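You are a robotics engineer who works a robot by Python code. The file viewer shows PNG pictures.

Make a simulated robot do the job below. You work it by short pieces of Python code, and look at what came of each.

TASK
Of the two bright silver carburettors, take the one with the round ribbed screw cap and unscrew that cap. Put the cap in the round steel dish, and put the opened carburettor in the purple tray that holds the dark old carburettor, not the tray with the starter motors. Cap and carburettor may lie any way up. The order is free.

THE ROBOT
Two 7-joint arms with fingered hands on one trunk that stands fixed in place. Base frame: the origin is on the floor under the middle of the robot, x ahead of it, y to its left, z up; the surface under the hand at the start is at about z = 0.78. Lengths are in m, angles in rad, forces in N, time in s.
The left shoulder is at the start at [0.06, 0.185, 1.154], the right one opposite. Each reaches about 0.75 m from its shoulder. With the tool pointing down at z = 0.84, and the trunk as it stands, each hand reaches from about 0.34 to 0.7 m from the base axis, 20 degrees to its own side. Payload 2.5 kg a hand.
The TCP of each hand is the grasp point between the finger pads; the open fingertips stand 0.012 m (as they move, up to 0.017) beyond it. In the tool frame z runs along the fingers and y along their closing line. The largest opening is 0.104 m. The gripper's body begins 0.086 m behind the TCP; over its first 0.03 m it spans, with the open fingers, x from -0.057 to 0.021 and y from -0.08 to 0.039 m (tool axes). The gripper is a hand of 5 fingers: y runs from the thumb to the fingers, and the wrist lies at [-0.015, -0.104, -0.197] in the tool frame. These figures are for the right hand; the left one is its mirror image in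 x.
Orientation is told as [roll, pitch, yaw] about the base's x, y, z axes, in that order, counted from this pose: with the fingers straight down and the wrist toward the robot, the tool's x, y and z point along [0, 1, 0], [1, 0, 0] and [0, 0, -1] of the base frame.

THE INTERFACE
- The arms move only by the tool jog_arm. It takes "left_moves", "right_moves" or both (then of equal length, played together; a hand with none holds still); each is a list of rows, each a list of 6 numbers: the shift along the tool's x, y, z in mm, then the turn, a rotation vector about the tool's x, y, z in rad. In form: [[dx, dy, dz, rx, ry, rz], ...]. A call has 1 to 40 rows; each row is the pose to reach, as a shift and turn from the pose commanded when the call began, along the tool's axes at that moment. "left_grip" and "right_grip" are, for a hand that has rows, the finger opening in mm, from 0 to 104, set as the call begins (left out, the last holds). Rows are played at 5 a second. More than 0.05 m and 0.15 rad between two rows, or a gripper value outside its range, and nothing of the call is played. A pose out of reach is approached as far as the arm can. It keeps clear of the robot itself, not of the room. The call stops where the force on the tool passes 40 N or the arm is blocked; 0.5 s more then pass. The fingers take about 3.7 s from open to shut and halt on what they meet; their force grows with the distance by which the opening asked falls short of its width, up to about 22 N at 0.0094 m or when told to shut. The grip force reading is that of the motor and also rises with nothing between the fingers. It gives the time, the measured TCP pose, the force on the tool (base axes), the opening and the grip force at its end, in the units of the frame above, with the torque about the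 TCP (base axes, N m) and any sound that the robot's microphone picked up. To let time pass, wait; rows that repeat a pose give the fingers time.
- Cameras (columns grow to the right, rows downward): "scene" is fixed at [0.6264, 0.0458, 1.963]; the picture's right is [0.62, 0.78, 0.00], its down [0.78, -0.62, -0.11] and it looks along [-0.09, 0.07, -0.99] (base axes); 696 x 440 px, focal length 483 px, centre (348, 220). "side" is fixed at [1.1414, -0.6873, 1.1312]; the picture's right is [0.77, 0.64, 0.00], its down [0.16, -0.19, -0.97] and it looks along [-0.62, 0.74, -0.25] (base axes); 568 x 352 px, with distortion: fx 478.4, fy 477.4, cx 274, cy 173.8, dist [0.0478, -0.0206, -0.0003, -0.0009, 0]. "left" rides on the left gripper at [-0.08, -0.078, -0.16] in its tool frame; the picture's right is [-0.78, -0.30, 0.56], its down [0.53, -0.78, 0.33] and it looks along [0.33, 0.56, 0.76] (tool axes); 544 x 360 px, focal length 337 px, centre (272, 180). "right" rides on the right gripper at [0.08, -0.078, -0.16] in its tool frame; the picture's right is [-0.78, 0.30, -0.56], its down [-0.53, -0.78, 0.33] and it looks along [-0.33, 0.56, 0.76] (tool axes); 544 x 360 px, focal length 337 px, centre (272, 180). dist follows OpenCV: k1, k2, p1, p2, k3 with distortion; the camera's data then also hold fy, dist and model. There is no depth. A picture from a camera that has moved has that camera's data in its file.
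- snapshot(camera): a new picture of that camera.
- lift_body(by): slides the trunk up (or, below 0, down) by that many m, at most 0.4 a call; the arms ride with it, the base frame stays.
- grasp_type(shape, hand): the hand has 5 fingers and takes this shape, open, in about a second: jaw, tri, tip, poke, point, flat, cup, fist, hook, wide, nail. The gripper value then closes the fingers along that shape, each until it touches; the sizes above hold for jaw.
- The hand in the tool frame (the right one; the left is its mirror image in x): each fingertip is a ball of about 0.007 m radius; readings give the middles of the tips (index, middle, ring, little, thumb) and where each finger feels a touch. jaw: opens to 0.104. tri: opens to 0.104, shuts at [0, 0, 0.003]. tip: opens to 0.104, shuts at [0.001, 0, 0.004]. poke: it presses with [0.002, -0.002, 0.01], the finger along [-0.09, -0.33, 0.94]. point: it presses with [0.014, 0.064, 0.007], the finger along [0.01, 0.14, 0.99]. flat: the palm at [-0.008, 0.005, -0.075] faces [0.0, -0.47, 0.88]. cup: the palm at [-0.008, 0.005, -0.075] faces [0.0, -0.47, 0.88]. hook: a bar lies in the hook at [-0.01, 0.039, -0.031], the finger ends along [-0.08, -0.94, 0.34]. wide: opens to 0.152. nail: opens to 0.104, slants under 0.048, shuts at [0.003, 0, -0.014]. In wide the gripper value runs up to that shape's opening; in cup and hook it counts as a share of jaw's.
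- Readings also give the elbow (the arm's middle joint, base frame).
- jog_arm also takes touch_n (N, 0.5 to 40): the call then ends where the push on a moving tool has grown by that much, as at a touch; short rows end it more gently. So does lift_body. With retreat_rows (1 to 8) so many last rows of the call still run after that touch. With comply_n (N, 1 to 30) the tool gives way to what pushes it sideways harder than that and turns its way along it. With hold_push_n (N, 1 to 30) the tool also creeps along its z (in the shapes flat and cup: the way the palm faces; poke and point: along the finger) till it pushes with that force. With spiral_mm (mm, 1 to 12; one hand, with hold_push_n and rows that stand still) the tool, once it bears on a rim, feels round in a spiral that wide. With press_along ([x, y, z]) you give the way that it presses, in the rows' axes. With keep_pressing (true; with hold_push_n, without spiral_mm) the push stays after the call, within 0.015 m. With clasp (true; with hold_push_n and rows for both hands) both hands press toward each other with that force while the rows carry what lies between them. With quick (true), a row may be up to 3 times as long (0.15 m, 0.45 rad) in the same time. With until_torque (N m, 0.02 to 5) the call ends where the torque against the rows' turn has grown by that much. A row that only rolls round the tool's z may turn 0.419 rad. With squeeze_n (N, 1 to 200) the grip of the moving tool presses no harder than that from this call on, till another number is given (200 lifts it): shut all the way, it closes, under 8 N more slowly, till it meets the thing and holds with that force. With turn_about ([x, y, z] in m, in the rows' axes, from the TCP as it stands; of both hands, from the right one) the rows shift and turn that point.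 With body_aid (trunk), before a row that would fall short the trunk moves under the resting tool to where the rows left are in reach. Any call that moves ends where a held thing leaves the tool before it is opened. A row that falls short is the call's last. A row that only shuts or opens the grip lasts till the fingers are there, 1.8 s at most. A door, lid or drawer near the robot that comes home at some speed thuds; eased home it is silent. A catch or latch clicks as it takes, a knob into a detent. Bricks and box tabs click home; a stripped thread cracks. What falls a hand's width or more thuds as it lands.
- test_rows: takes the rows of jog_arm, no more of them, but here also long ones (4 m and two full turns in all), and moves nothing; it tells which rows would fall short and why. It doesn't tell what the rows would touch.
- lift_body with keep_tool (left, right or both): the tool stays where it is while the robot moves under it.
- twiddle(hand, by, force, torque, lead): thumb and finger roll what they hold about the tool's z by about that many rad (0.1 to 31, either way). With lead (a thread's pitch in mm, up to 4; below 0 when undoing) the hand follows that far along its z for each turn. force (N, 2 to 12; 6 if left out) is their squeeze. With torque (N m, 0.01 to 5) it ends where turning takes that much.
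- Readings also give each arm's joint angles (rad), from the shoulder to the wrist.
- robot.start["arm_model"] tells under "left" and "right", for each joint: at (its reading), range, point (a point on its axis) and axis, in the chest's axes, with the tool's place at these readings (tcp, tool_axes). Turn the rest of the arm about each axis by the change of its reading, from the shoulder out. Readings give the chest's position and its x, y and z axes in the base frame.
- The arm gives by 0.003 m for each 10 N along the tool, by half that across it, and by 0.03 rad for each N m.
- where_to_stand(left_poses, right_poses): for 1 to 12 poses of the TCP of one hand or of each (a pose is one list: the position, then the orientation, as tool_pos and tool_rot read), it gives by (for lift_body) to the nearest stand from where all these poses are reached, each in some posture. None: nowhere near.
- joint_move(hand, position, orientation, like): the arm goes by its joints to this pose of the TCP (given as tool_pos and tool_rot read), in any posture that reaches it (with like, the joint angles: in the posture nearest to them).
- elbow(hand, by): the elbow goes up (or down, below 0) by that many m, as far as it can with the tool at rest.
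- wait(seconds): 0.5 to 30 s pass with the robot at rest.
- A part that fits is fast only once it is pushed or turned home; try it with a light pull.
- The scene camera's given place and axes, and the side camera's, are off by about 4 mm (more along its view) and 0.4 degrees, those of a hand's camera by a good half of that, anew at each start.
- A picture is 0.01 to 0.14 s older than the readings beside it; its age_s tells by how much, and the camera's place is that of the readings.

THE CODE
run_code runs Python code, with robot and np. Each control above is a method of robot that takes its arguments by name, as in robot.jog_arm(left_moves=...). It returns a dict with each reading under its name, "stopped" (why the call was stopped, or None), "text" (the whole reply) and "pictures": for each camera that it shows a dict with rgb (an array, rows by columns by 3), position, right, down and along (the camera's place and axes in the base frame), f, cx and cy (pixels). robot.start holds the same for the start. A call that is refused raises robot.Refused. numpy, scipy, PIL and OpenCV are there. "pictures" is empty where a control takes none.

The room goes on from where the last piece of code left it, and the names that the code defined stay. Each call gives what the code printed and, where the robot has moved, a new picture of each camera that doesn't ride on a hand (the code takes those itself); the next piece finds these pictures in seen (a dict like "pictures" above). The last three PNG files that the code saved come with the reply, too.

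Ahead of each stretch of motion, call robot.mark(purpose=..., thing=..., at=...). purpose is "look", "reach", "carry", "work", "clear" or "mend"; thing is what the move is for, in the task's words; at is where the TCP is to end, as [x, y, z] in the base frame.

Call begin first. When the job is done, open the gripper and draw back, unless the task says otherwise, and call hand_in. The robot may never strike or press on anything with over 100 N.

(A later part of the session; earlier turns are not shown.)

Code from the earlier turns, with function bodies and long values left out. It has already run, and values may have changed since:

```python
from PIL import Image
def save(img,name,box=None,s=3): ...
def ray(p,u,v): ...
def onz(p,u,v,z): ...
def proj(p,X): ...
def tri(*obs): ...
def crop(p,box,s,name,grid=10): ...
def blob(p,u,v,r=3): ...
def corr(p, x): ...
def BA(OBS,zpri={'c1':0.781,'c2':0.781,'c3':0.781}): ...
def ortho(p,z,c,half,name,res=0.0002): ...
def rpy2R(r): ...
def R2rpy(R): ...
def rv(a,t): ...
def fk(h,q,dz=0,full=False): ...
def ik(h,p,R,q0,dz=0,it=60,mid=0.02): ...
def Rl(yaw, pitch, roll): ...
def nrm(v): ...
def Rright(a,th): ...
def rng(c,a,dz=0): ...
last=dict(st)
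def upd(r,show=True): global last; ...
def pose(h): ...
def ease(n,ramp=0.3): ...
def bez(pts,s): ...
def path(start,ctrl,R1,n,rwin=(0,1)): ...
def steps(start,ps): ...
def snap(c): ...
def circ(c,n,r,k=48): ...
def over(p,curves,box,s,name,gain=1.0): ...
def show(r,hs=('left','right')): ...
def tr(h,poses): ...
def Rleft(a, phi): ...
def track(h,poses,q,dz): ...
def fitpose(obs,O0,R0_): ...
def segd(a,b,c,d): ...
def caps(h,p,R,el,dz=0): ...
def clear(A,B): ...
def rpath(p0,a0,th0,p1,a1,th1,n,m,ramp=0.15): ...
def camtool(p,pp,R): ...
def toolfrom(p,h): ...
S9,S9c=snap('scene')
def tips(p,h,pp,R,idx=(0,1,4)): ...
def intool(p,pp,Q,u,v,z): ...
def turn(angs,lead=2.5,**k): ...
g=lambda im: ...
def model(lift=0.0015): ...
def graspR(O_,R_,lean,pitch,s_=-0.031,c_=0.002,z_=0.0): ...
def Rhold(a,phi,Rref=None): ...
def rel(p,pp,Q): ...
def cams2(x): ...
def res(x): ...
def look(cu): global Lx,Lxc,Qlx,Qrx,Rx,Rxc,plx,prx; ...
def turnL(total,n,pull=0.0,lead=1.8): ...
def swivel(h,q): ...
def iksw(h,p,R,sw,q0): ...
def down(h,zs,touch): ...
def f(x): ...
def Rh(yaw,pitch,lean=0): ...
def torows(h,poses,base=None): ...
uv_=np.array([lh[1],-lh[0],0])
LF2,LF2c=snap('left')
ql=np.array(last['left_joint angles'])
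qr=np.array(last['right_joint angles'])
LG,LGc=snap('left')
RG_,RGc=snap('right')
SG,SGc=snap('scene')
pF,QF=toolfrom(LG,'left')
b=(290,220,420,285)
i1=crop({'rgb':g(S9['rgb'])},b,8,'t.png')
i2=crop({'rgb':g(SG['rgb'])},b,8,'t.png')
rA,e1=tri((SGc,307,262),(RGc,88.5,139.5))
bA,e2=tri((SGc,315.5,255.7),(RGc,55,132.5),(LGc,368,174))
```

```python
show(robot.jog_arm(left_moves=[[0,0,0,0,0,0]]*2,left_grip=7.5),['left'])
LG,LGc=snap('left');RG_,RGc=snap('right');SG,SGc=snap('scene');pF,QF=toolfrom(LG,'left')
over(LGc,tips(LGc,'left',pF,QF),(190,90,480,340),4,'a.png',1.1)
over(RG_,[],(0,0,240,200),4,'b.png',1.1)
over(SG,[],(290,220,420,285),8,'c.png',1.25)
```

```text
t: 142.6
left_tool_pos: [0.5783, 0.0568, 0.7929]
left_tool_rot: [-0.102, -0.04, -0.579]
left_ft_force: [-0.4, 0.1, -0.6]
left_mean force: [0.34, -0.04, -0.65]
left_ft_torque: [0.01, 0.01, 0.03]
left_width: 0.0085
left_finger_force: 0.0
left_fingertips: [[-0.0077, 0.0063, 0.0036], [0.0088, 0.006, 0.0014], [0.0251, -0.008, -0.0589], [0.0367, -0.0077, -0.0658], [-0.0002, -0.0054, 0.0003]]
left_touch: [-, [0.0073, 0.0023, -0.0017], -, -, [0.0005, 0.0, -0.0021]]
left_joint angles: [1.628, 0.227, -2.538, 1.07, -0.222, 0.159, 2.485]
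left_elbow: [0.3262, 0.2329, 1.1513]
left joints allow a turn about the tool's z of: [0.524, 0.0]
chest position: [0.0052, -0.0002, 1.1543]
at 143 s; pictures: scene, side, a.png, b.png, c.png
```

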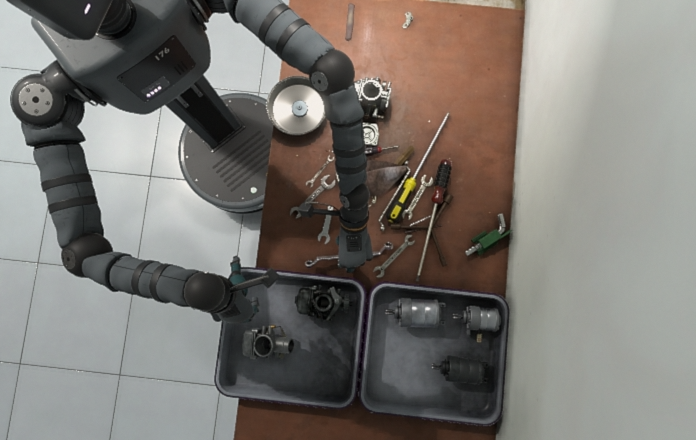

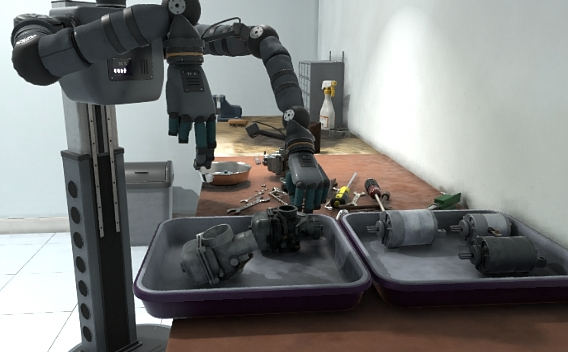

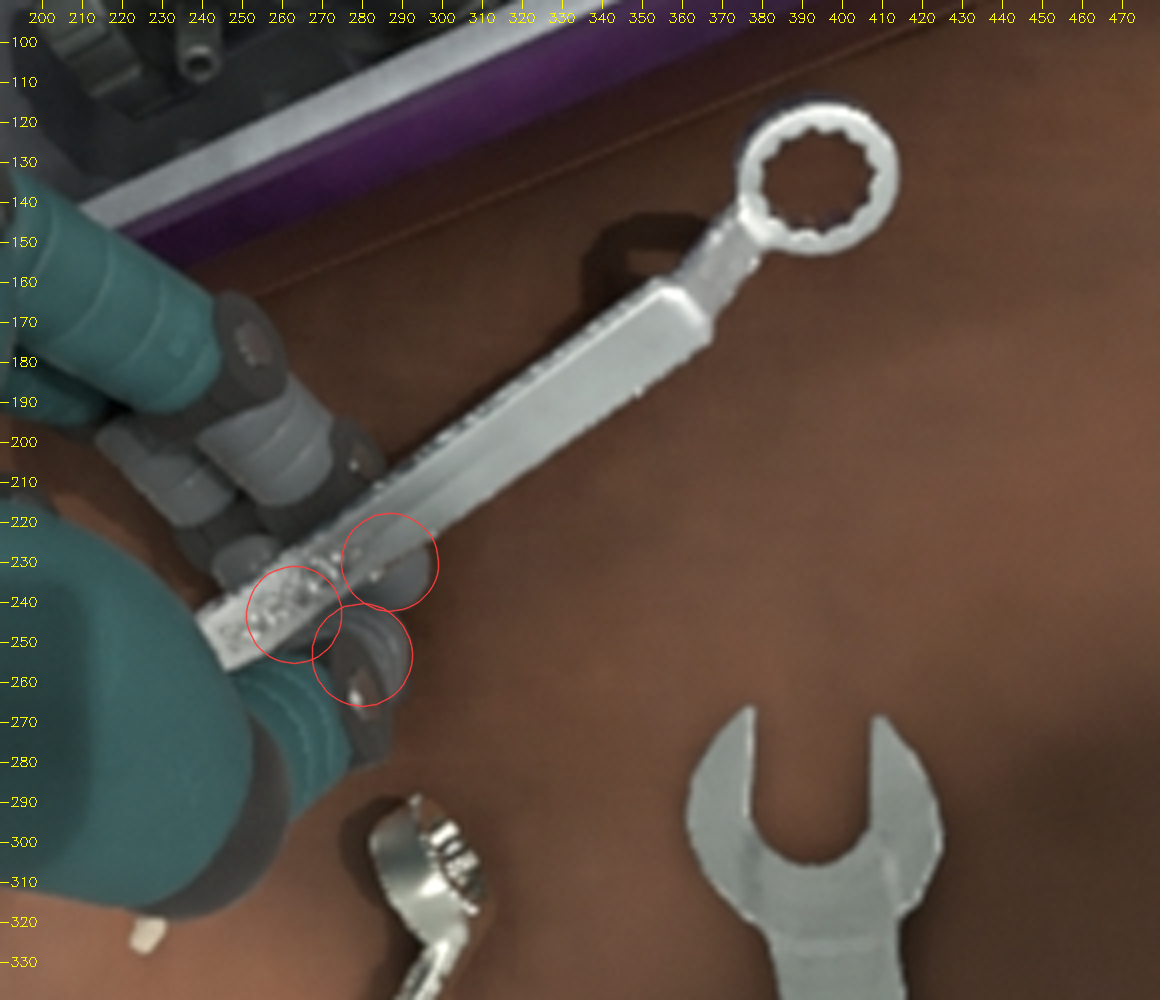

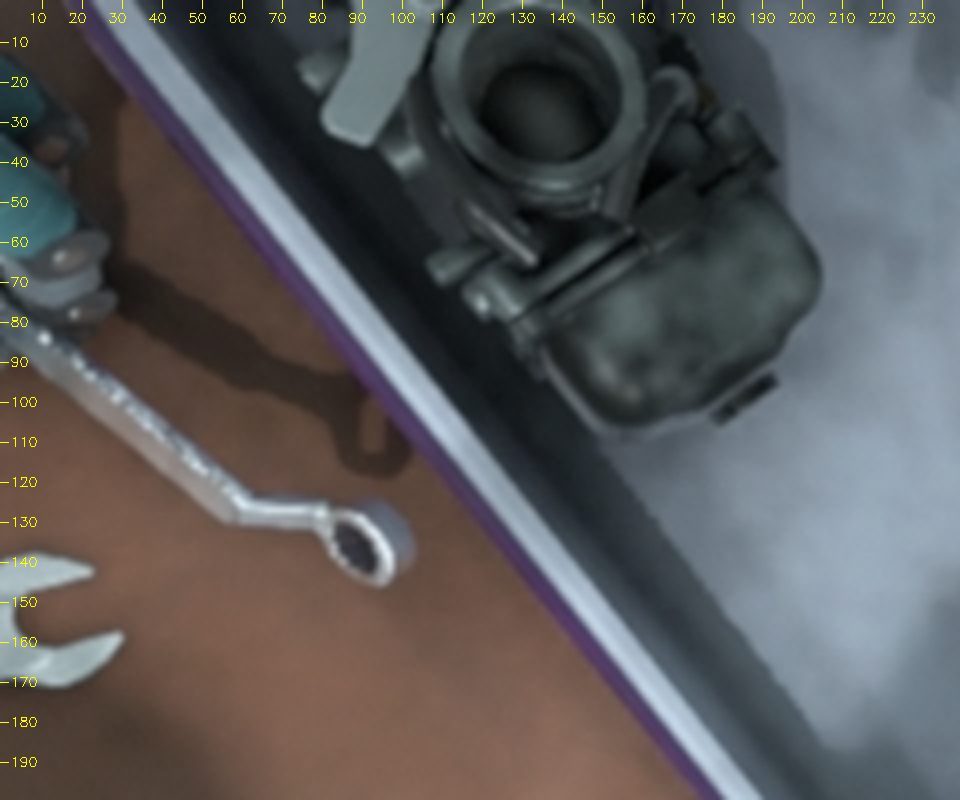

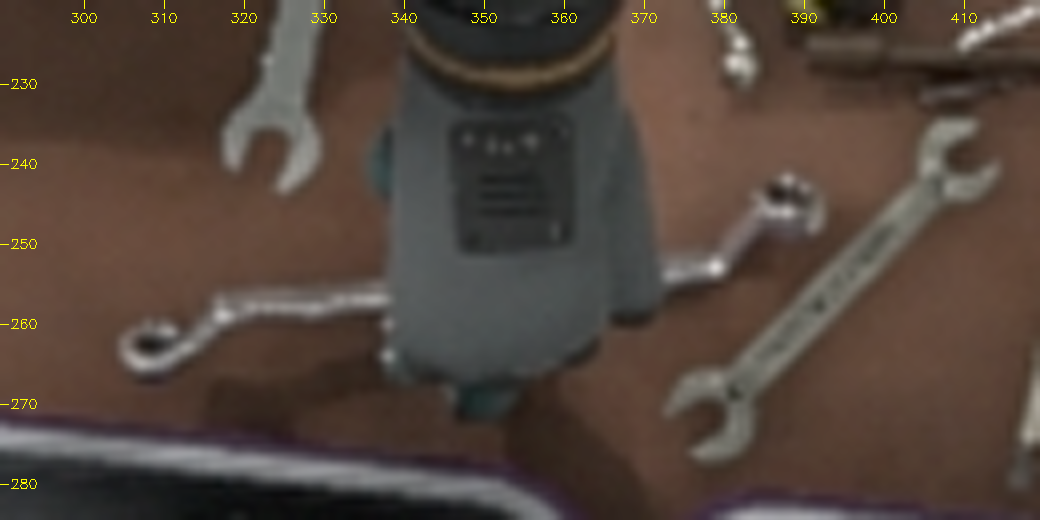

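```python
Lr,Lc=snap('left'); Rr,Rc=snap('right'); Sr,Sc=snap('scene'); Dr,Dc=snap('side')
p,R=pose('left')
over(Lc,tips(Lc,'left',p,R),(190,90,480,340),4,'L.png',1.25)
over(Rc,tips(Rc,'left',p,R),(0,0,240,200),4,'R.png',1.25)
print(proj(Dc,p), proj(Sc,p))
c=proj(Dc,p).astype(int)
over(Dc,tips(Dc,'left',p,R),(c[0]-70,c[1]-60,c[0]+70,c[1]+30),7,'D.png',1.25)
print(last['left_fingertips'])
```

```text
[296.5828 220.3555] [343.0168 254.6204]
[[-0.0077, 0.0063, 0.0036], [0.0088, 0.006, 0.0014], [0.0251, -0.008, -0.0589], [0.0367, -0.0077, -0.0658], [-0.0002, -0.0054, 0.0003]]
at 143 s; pictures: L.png, R.png, D.png
```

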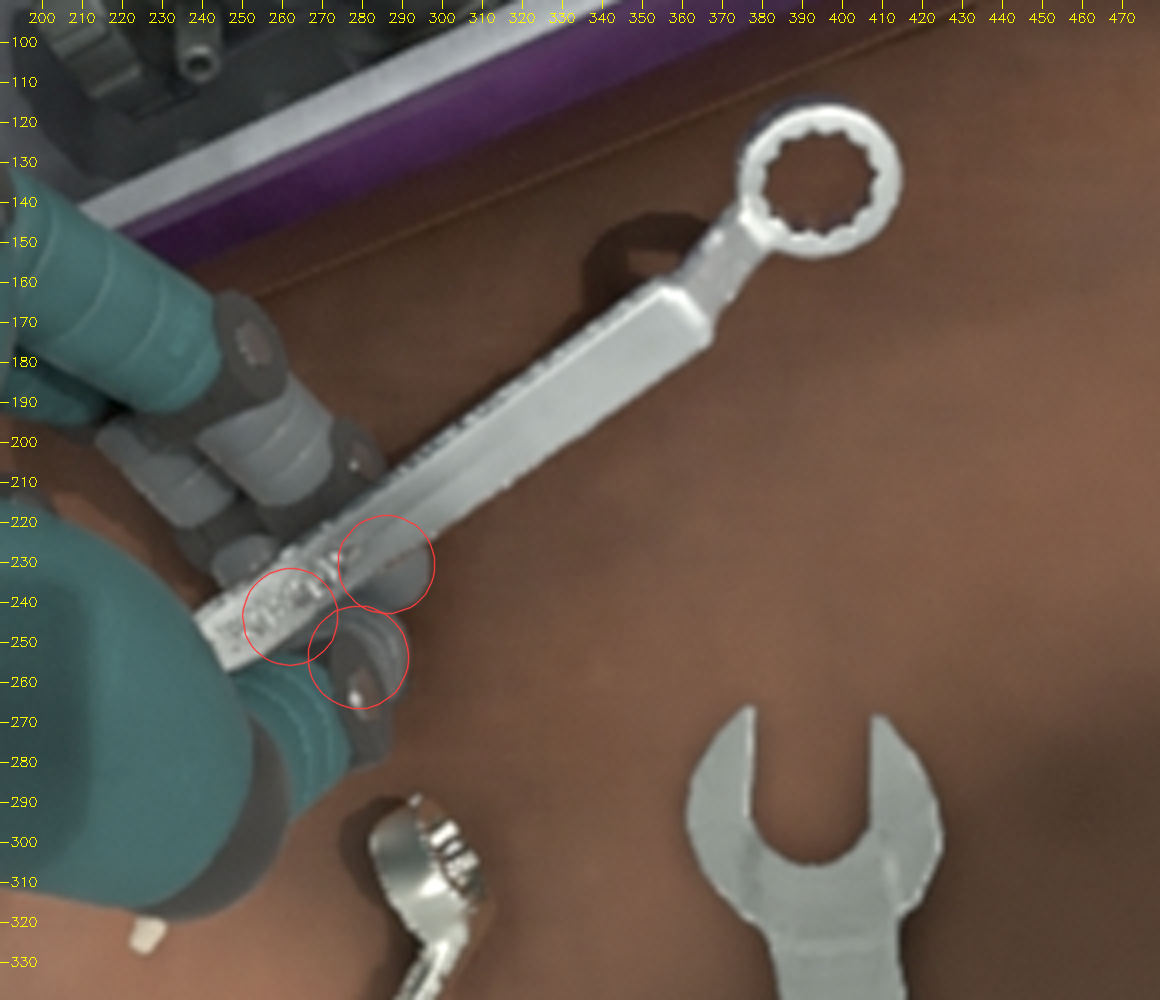

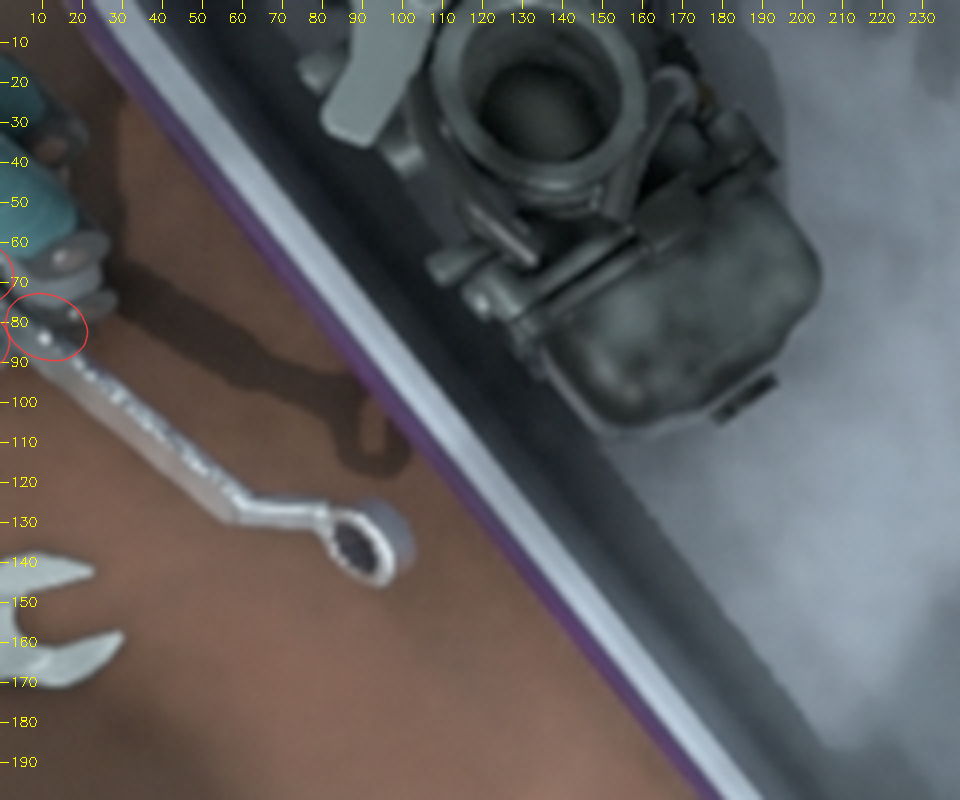

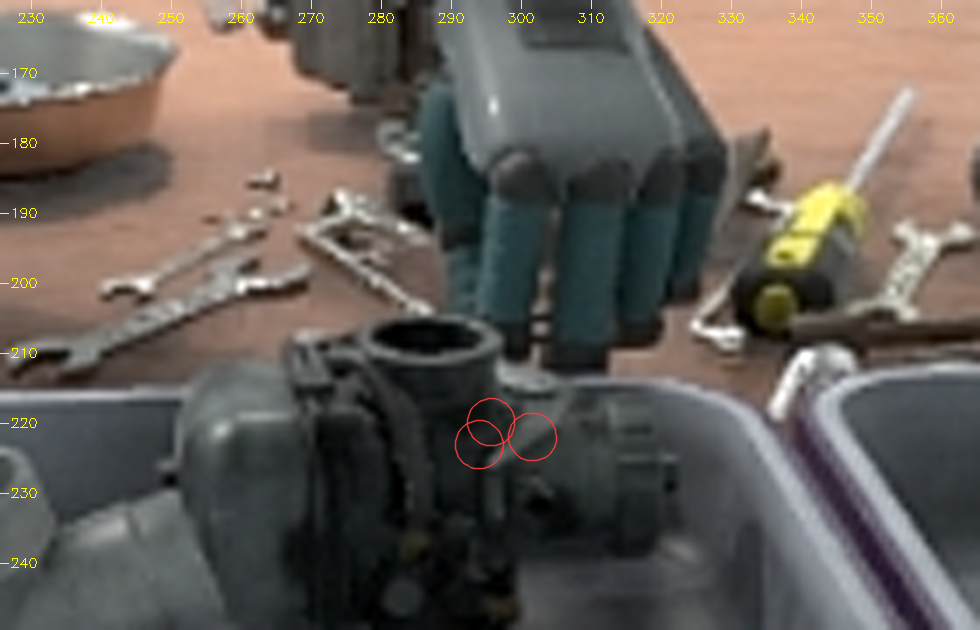

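```python
for k,v in last.items():
    if k.startswith('left') : print(k,v)
for k,v in list(globals().items()):
    if isinstance(v,dict) and 'left_fingertips' in v: print(k, v.get('time'), v.get('left_opening'), np.array(v['left_fingertips'])[[0,1,4]].tolist(), v.get('left_shape'))
print('ringA face',tri((Lc,395,135),(Rc,88,137)))
print('bend top',tri((Lc,356,160.5),(Rc,62,125)))
print('bend bot',tri((Lc,367.5,174),(Rc,58,130.5)))
over(Sc,tips(Sc,'left',p,R),(290,220,420,285),9,'S.png',1.25)
crop(dict(rgb=g(S9['rgb'])),(290,220,420,285),9,'S0.png');
```

```text
left_tool_pos [0.5783, 0.0568, 0.7929]
left_tool_rot [-0.102, -0.04, -0.579]
left_ft_force [-0.4, 0.1, -0.6]
left_ft_torque [0.01, 0.01, 0.03]
left_width 0.0085
left_finger_force 0.0
left_shape tri
left_fingertips [[-0.0077, 0.0063, 0.0036], [0.0088, 0.006, 0.0014], [0.0251, -0.008, -0.0589], [0.0367, -0.0077, -0.0658], [-0.0002, -0.0054, 0.0003]]
left_joint angles [1.628, 0.227, -2.538, 1.07, -0.222, 0.159, 2.485]
left_elbow [0.3262, 0.2329, 1.1513]
left joints allow a turn about the tool's z of [0.524, 0.0]
left_touch [None, [0.0073, 0.0023, -0.0017], None, None, [0.0005, 0.0, -0.0021]]
left_mean force [0.34, -0.04, -0.65]
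r None None [[-0.0087, 0.0224, 0.0051], [0.0082, 0.0227, 0.0039], [-0.0011, -0.0256, 0.0028]] tri
st None None [[-0.0061, 0.0584, 0.0031], [0.0115, 0.059, 0.0044], [0.0004, -0.0592, 0.0024]] jaw
last None None [[-0.0077, 0.0063, 0.0036], [0.0088, 0.006, 0.0014], [-0.0002, -0.0054, 0.0003]] tri
ringA face (array([ 0.5422, -0.0205,  0.8115]), [0.0004, 0.0004])
bend top (array([ 0.5495, -0.0002,  0.8165]), [0.0012, 0.0012])
bend bot (array([0.5438, 0.0028, 0.8114]), [0.0004, 0.0004])
at 143 s; pictures: S.png, S0.png
```

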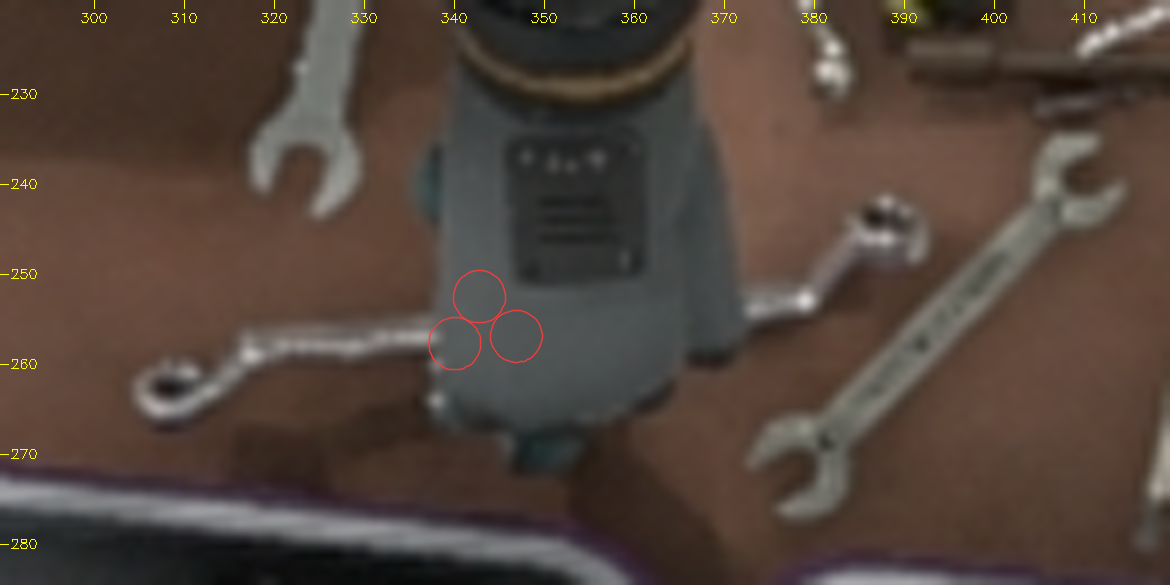

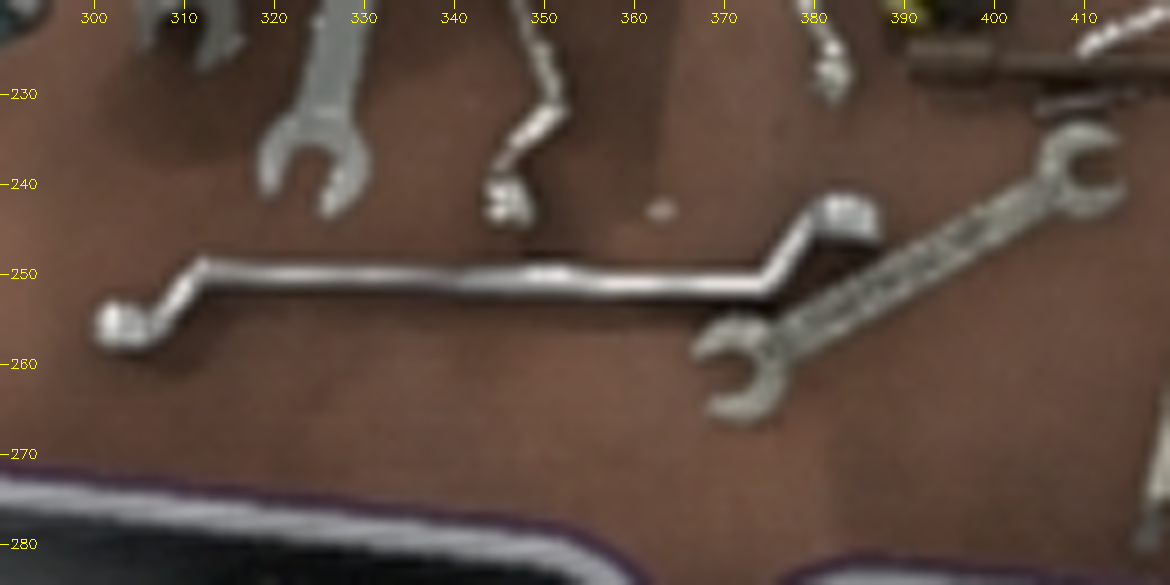

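```python
for k,v in list(globals().items()):
    if isinstance(v,dict) and 'left_fingertips' in v:
        for h in('left','right'):
            T=np.array(v[h+'_fingertips']); print(k,h,v.get(h+'_width'),v.get(h+'_shape'),v.get(h+'_finger_force'),'D',round((T[0,1]+T[1,1])/2-T[4,1],4),T[[0,1,4]].tolist())
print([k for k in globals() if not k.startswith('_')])
```

```text
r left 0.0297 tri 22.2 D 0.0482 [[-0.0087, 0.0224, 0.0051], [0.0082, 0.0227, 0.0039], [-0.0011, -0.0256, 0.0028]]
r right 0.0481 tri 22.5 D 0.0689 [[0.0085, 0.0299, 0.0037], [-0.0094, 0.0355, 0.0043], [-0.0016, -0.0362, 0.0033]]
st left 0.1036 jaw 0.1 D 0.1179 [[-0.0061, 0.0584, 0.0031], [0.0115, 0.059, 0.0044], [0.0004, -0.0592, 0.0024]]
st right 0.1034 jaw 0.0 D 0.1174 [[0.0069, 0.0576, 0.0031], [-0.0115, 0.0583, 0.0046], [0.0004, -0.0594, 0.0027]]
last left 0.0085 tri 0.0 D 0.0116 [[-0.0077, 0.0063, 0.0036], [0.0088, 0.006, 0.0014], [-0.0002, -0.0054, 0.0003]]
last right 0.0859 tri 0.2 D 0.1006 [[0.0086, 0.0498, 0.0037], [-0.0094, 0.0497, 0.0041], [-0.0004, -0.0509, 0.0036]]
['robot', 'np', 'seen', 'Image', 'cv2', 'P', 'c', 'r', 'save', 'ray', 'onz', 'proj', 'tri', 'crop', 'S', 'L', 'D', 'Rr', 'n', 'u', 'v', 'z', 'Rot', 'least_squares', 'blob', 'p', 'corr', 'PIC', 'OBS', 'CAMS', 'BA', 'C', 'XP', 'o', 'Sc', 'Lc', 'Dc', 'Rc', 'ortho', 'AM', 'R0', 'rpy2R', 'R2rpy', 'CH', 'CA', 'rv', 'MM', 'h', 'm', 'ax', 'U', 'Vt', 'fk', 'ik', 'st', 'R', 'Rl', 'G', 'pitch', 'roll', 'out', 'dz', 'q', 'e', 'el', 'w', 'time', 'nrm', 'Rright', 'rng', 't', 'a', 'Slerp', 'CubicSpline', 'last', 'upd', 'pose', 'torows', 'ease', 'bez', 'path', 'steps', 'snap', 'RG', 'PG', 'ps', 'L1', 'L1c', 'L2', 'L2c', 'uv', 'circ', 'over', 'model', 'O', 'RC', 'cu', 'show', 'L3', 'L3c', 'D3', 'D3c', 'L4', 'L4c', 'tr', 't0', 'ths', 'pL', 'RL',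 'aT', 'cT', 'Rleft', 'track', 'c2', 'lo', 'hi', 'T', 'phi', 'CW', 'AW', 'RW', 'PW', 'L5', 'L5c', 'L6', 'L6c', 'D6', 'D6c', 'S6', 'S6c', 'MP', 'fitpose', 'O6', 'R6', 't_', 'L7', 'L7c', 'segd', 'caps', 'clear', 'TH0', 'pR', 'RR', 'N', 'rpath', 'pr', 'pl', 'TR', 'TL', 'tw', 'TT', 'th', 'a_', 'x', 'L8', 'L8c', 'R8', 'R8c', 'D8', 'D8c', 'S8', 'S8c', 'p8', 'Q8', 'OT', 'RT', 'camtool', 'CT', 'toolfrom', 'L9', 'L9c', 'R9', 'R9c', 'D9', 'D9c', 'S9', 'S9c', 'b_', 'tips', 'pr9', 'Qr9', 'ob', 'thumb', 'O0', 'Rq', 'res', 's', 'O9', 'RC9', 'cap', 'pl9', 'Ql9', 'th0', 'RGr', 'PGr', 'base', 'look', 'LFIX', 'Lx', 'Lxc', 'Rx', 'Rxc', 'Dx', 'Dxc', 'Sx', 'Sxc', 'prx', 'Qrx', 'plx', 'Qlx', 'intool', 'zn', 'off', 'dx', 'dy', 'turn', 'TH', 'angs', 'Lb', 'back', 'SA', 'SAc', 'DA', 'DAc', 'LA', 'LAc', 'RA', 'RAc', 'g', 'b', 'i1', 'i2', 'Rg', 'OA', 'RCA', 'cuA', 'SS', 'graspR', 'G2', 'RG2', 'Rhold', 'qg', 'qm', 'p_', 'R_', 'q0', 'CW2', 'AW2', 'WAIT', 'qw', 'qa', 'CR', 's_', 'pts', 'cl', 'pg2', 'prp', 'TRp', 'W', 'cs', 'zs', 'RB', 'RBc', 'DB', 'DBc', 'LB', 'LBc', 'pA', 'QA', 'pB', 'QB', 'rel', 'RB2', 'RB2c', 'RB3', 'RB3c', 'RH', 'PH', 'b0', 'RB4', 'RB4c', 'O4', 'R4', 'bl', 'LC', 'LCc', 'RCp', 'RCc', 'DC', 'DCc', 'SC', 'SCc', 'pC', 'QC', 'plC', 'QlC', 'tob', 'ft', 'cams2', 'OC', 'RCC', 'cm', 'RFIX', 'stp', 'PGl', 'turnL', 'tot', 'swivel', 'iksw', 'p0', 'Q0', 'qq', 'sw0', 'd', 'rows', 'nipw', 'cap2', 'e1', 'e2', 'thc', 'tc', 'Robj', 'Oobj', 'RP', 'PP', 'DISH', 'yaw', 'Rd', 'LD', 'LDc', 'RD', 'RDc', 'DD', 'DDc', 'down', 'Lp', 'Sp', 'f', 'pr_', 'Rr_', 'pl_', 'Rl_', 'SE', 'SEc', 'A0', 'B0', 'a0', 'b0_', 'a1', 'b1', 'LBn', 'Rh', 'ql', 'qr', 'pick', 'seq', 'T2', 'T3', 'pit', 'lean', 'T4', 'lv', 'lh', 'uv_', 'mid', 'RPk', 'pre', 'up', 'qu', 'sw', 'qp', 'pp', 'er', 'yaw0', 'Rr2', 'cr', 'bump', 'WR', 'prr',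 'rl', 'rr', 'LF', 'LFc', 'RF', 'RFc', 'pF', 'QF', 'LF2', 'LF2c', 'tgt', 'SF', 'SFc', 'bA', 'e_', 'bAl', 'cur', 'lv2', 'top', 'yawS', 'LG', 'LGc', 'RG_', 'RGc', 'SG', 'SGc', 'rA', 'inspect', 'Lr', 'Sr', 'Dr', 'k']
at 143 s; pictures: none, as the robot has not moved
```

```python
p,R=pose('left')
robot.mark(purpose='mend',thing='long ring spanner',at=[float(x) for x in p])
r=show(robot.jog_arm(left_moves=[[0,0,0,0,0,0]]*2,left_grip=12),['left'])
Lr,Lc=snap('left'); Rr,Rc=snap('right'); Sr,Sc=snap('scene')
p,R=pose('left')
over(Lc,tips(Lc,'left',p,R),(190,90,480,340),4,'L.png',1.25)
over(Rc,tips(Rc,'left',p,R),(0,0,240,200),4,'R.png',1.25)
over(Sc,tips(Sc,'left',p,R),(290,220,420,285),9,'S.png',1.25)
```

```text
t: 143.3
left_tool_pos: [0.5783, 0.0568, 0.7929]
left_tool_rot: [-0.102, -0.04, -0.579]
left_ft_force: [-0.1, 0.4, -0.8]
left_mean force: [-0.15, -0.12, -0.84]
left_ft_torque: [0.0, 0.01, 0.0]
left_width: 0.0114
left_finger_force: 0.1
left_fingertips: [[-0.008, 0.0079, 0.0034], [0.0081, 0.0083, 0.0023], [0.0251, -0.008, -0.0589], [0.0367, -0.0077, -0.0658], [0.0002, -0.0068, 0.0]]
left_joint angles: [1.628, 0.227, -2.538, 1.07, -0.222, 0.159, 2.485]
left_elbow: [0.3262, 0.2329, 1.1513]
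left joints allow a turn about the tool's z of: [0.524, 0.0]
chest position: [0.0051, -0.0002, 1.1543]
at 144 s; pictures: scene, side, L.png, R.png, S.png
```

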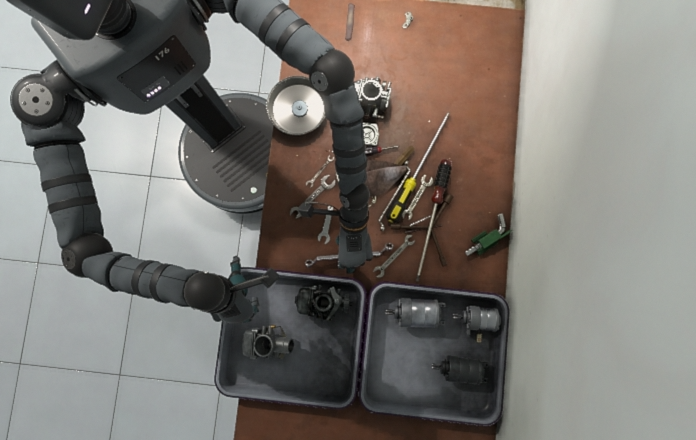

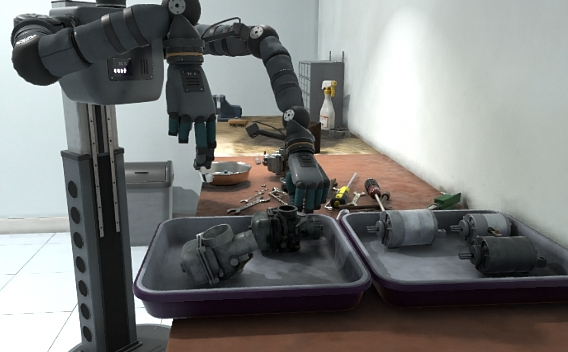

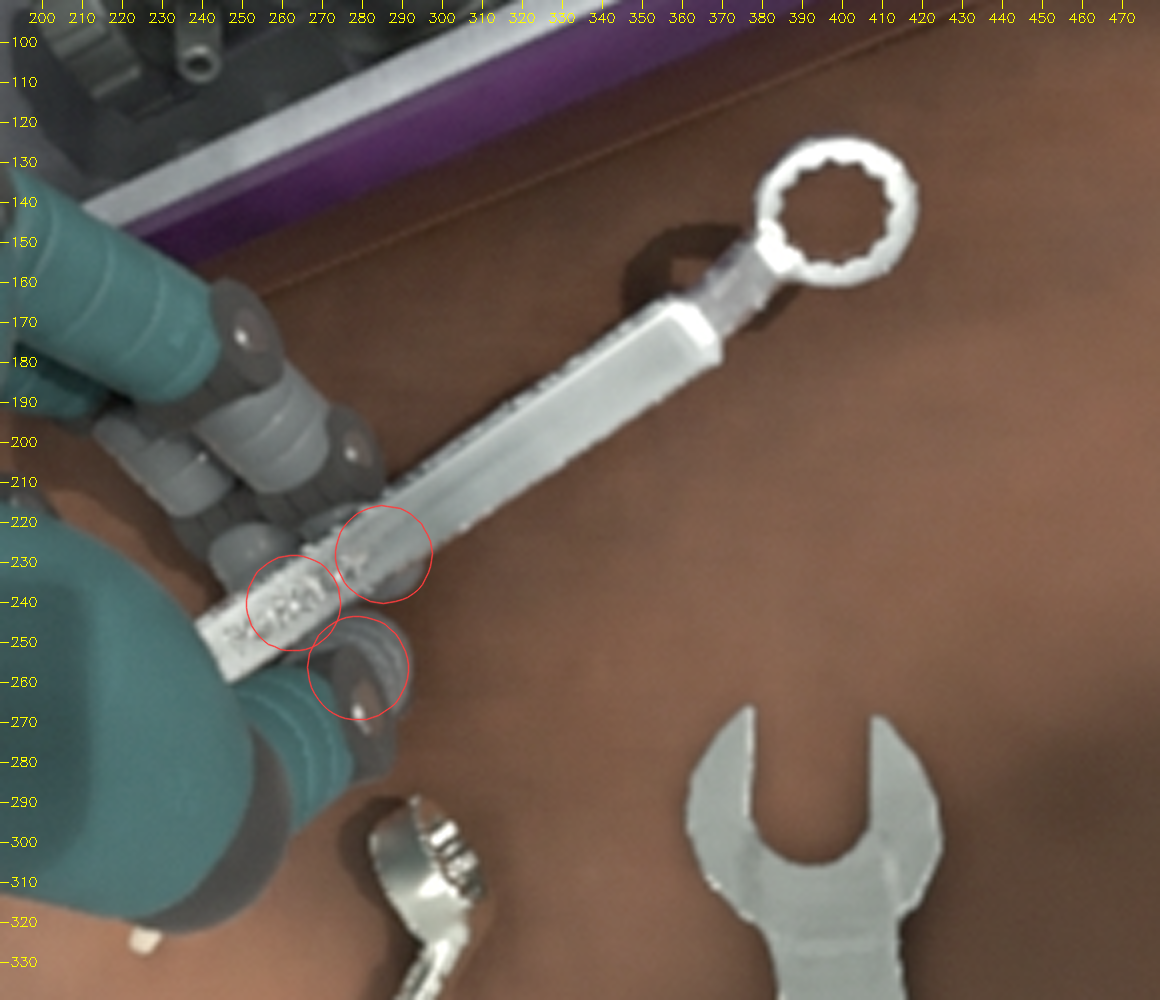

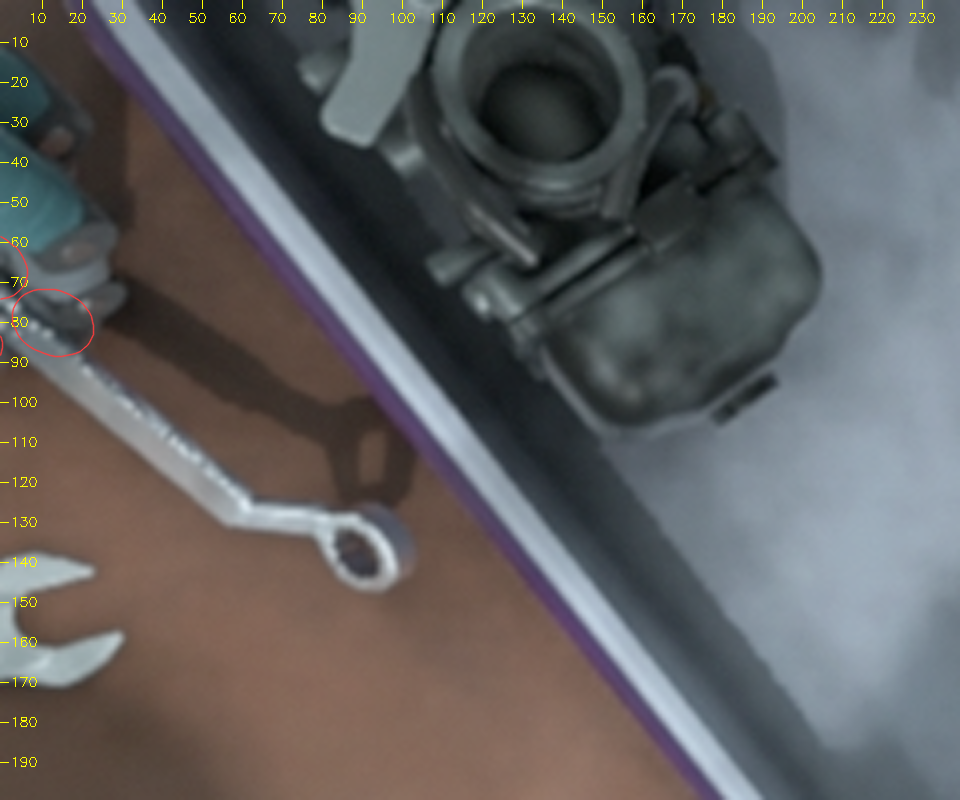

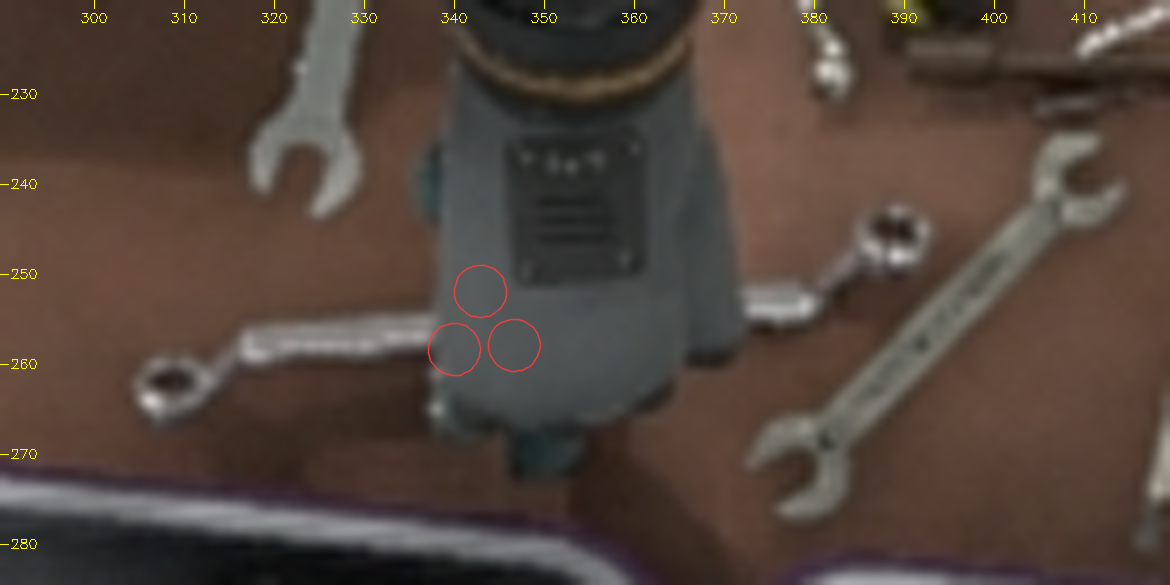

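```python
def look3():
    global Lr,Lc,Rr,Rc,Sr,Sc
    Lr,Lc=snap('left'); Rr,Rc=snap('right'); Sr,Sc=snap('scene')
    p,R=pose('left')
    over(Lc,tips(Lc,'left',p,R),(190,90,480,340),4,'L.png',1.25)
    over(Rc,tips(Rc,'left',p,R),(0,30,150,170),6,'R.png',1.25)
    over(Sc,tips(Sc,'left',p,R),(290,220,420,285),9,'S.png',1.25)
r=show(robot.jog_arm(left_moves=[[0,0,0,0,0,0]]*2,left_grip=17),['left'])
look3()
```

```text
t: 144.3
left_tool_pos: [0.5784, 0.0568, 0.7932]
left_tool_rot: [-0.102, -0.04, -0.579]
left_ft_force: [-0.2, -0.4, 0.8]
left_mean force: [-0.1, -0.02, -0.1]
left_ft_torque: [0.0, 0.03, 0.02]
left_width: 0.016
left_finger_force: 0.0
left_fingertips: [[-0.0094, 0.0153, 0.0041], [0.0084, 0.0149, 0.0038], [0.0238, -0.0068, -0.0573], [0.0372, -0.0074, -0.0633], [0.0001, -0.016, 0.0021]]
left_joint angles: [1.628, 0.227, -2.538, 1.07, -0.222, 0.161, 2.485]
left_elbow: [0.3262, 0.2329, 1.1513]
left joints allow a turn about the tool's z of: [0.524, 0.0]
chest position: [0.0051, -0.0002, 1.1543]
at 144 s; pictures: scene, side, L.png, R.png, S.png
```

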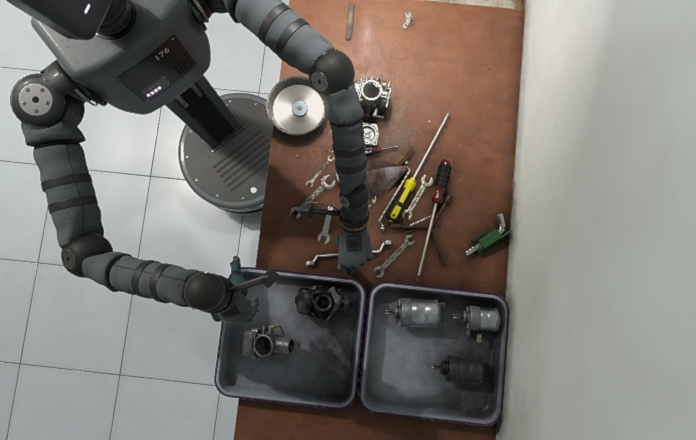

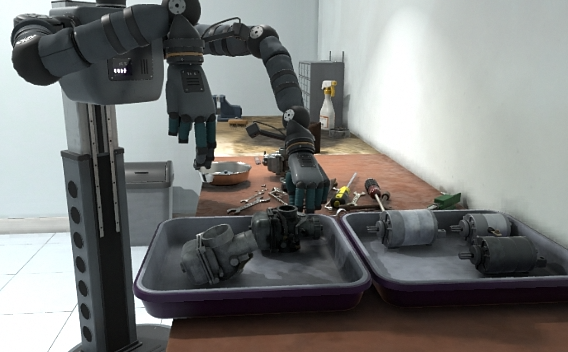

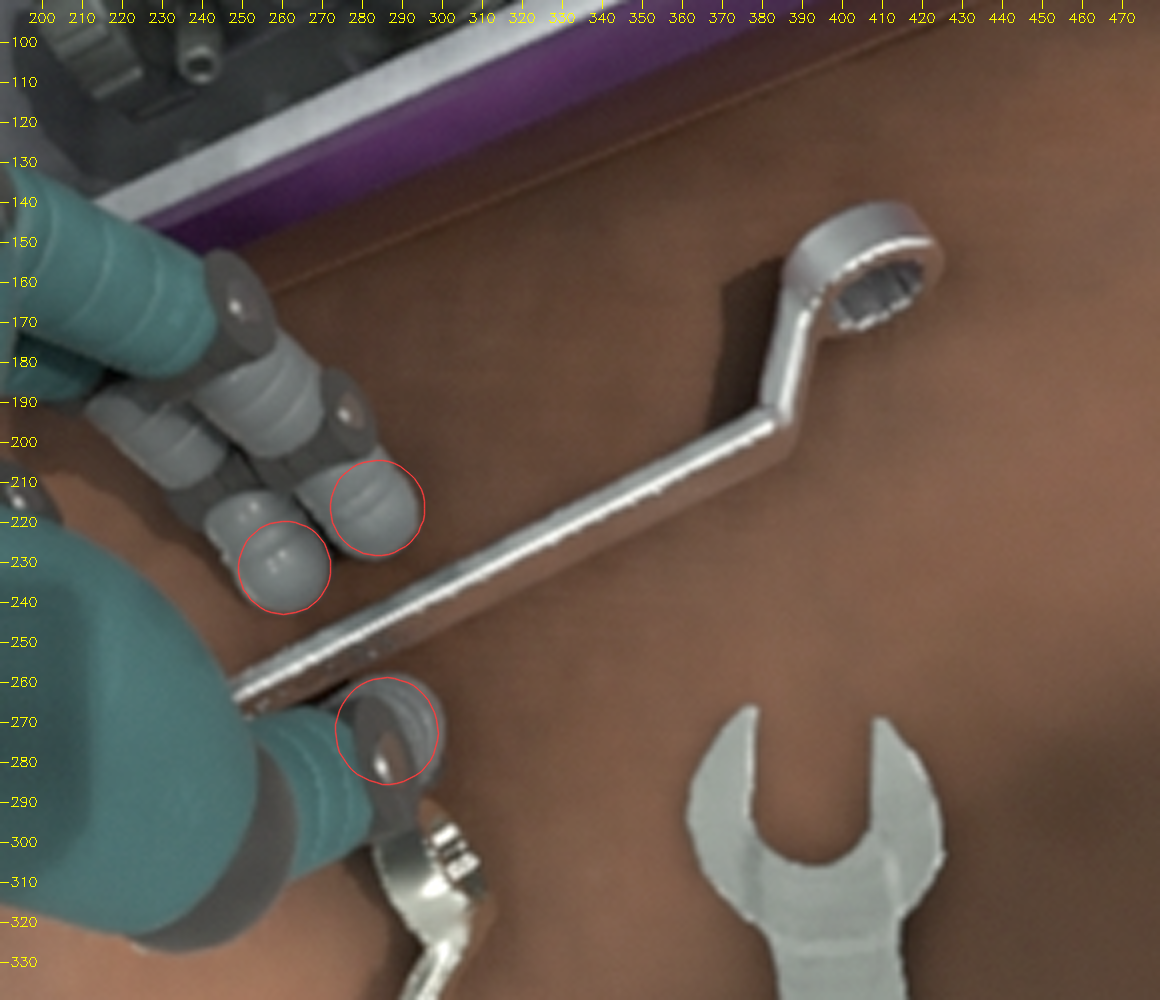

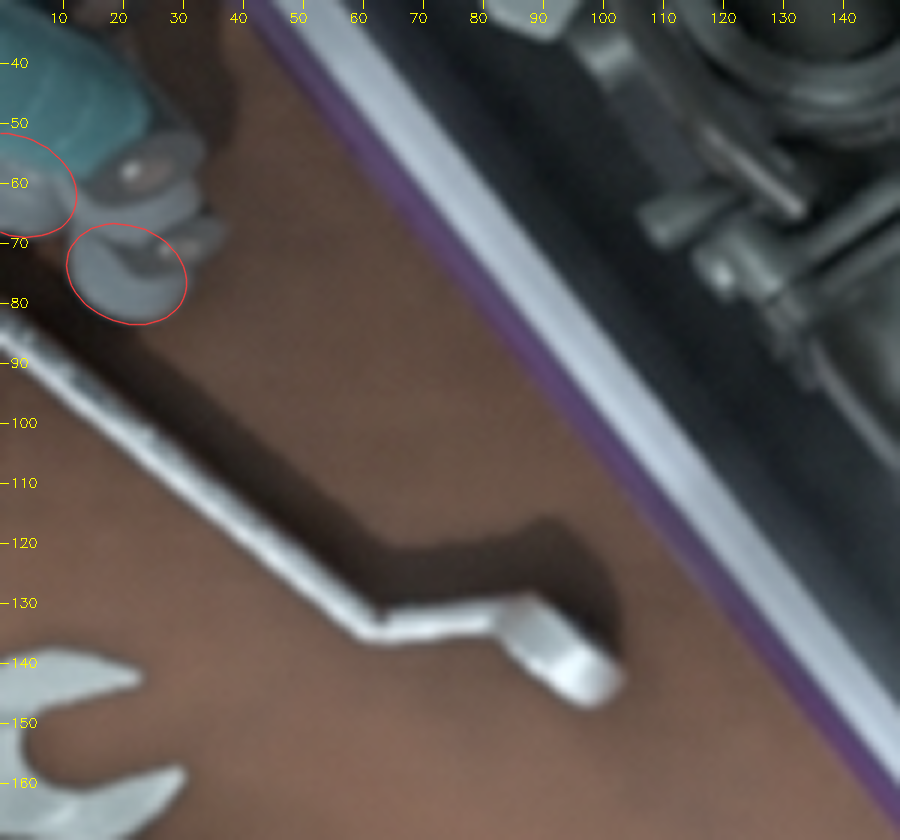

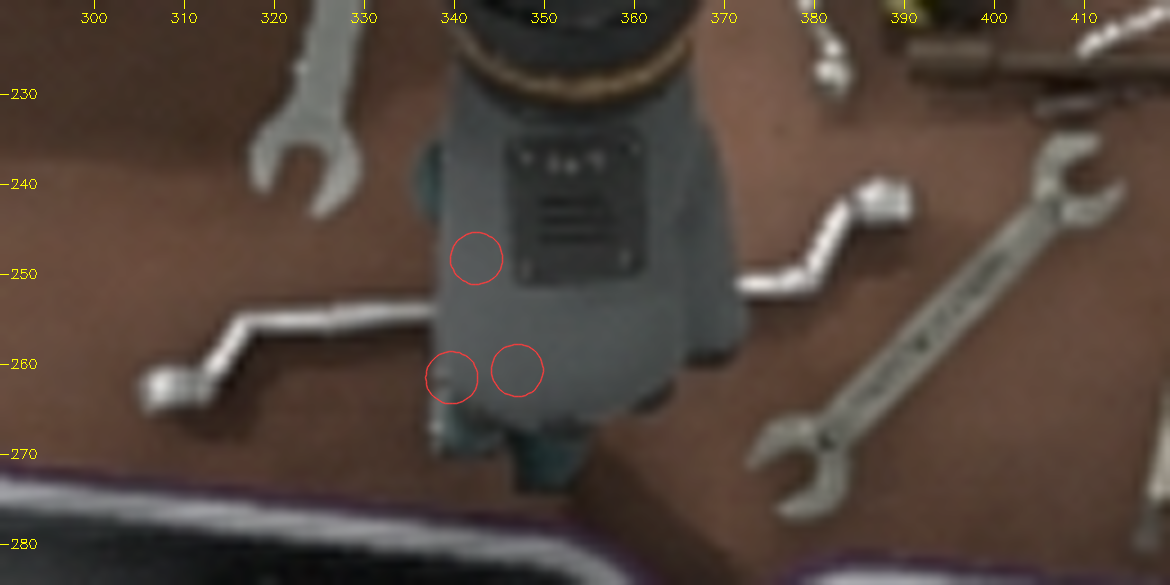

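```python
print(robot.start['left_tool_pos'],robot.start['left_tool_rot'],robot.start['right_tool_pos'],robot.start['right_tool_rot'])
p,R=pose('left')
U3=np.array([uv_[0],uv_[1],0.]) 
up1=[(p+np.array([0,0,z])+U3*min(z*0.15,0.001),R) for z in (0.003,0.010,0.022,0.038)]
END=np.array([0.48,0.19,0.98]); REND=Rh(-10,5,0)
up2=path(up1[-1],[up1[-1][0]+[0,0,0.12],END],REND,9,(0.15,1))
print(tr('left',up1+up2)['text'])
print(np.round([np.linalg.norm(a[0]-b[0]) for a,b in zip([up1[-1]]+up2[:-1],up2)],3))
```

```text
[0.3912, 0.3726, 1.1173] [0.0, 0.003, 0.0] [0.5439, 0.0097, 1.0131] [-0.001, 0.002, 0.001]
left hand would fall short: row 7, 8, 9, 10, 11, 12, 13 (row 7: joint 3, 7 at its end (1 is at the shoulder); short by 0.009 m and 0.017 rad; another posture of the arm reaches the last pose; with body_aid the robot looks for a place from which the rows are in reach)
left fingertips at the last pose, as now bent (base frame): [[0.495, 0.179, 0.977], [0.498, 0.196, 0.977], [0.475, 0.217, 1.036], [0.476, 0.23, 1.042], [0.467, 0.194, 0.976]]
[0.01  0.027 0.034 0.035 0.035 0.035 0.034 0.027 0.01 ]
at 144 s; pictures: scene, side
```

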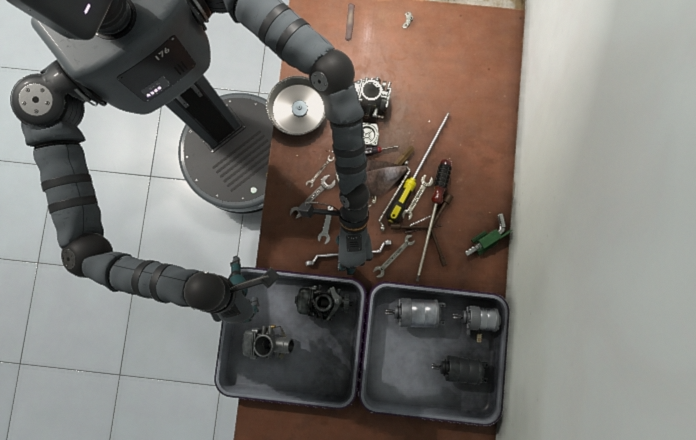

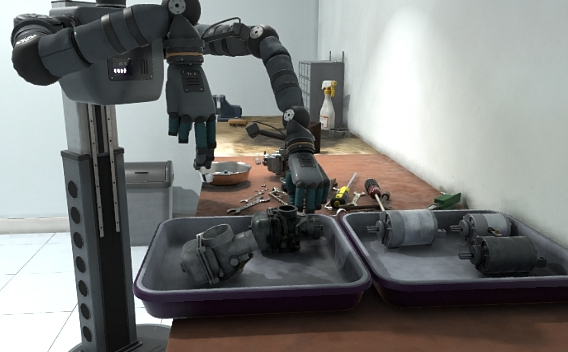

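```python
cands={}
for i,(E,ya,pi_,le) in enumerate([([0.54,0.22,0.97],-25,30,0),([0.55,0.24,0.96],-30,30,-6),([0.53,0.27,0.97],-20,35,0),([0.56,0.16,0.95],-33,28,-6)]):
    u1=[(q[0],Rh(-33.2,2.3+k,-5.85)) for q,k in zip(up1,(0,0.5,2,4))]
    u2=path(u1[-1],[u1[-1][0]+[0,0,0.11],np.array(E)],Rh(ya,pi_,le),9,(0,0.8))
    cands[i]=(u1,u2)
    print(i,tr('left',u1+u2)['text'].split('\n')[0], max(np.linalg.norm(a[0]-b[0]) for a,b in zip([u1[-1]]+u2[:-1],u2)).round(3))
```

```text
0 every row is in reach 0.034
1 every row is in reach 0.035
2 every row is in reach 0.04
3 every row is in reach 0.025
at 144 s; pictures: scene, side
```

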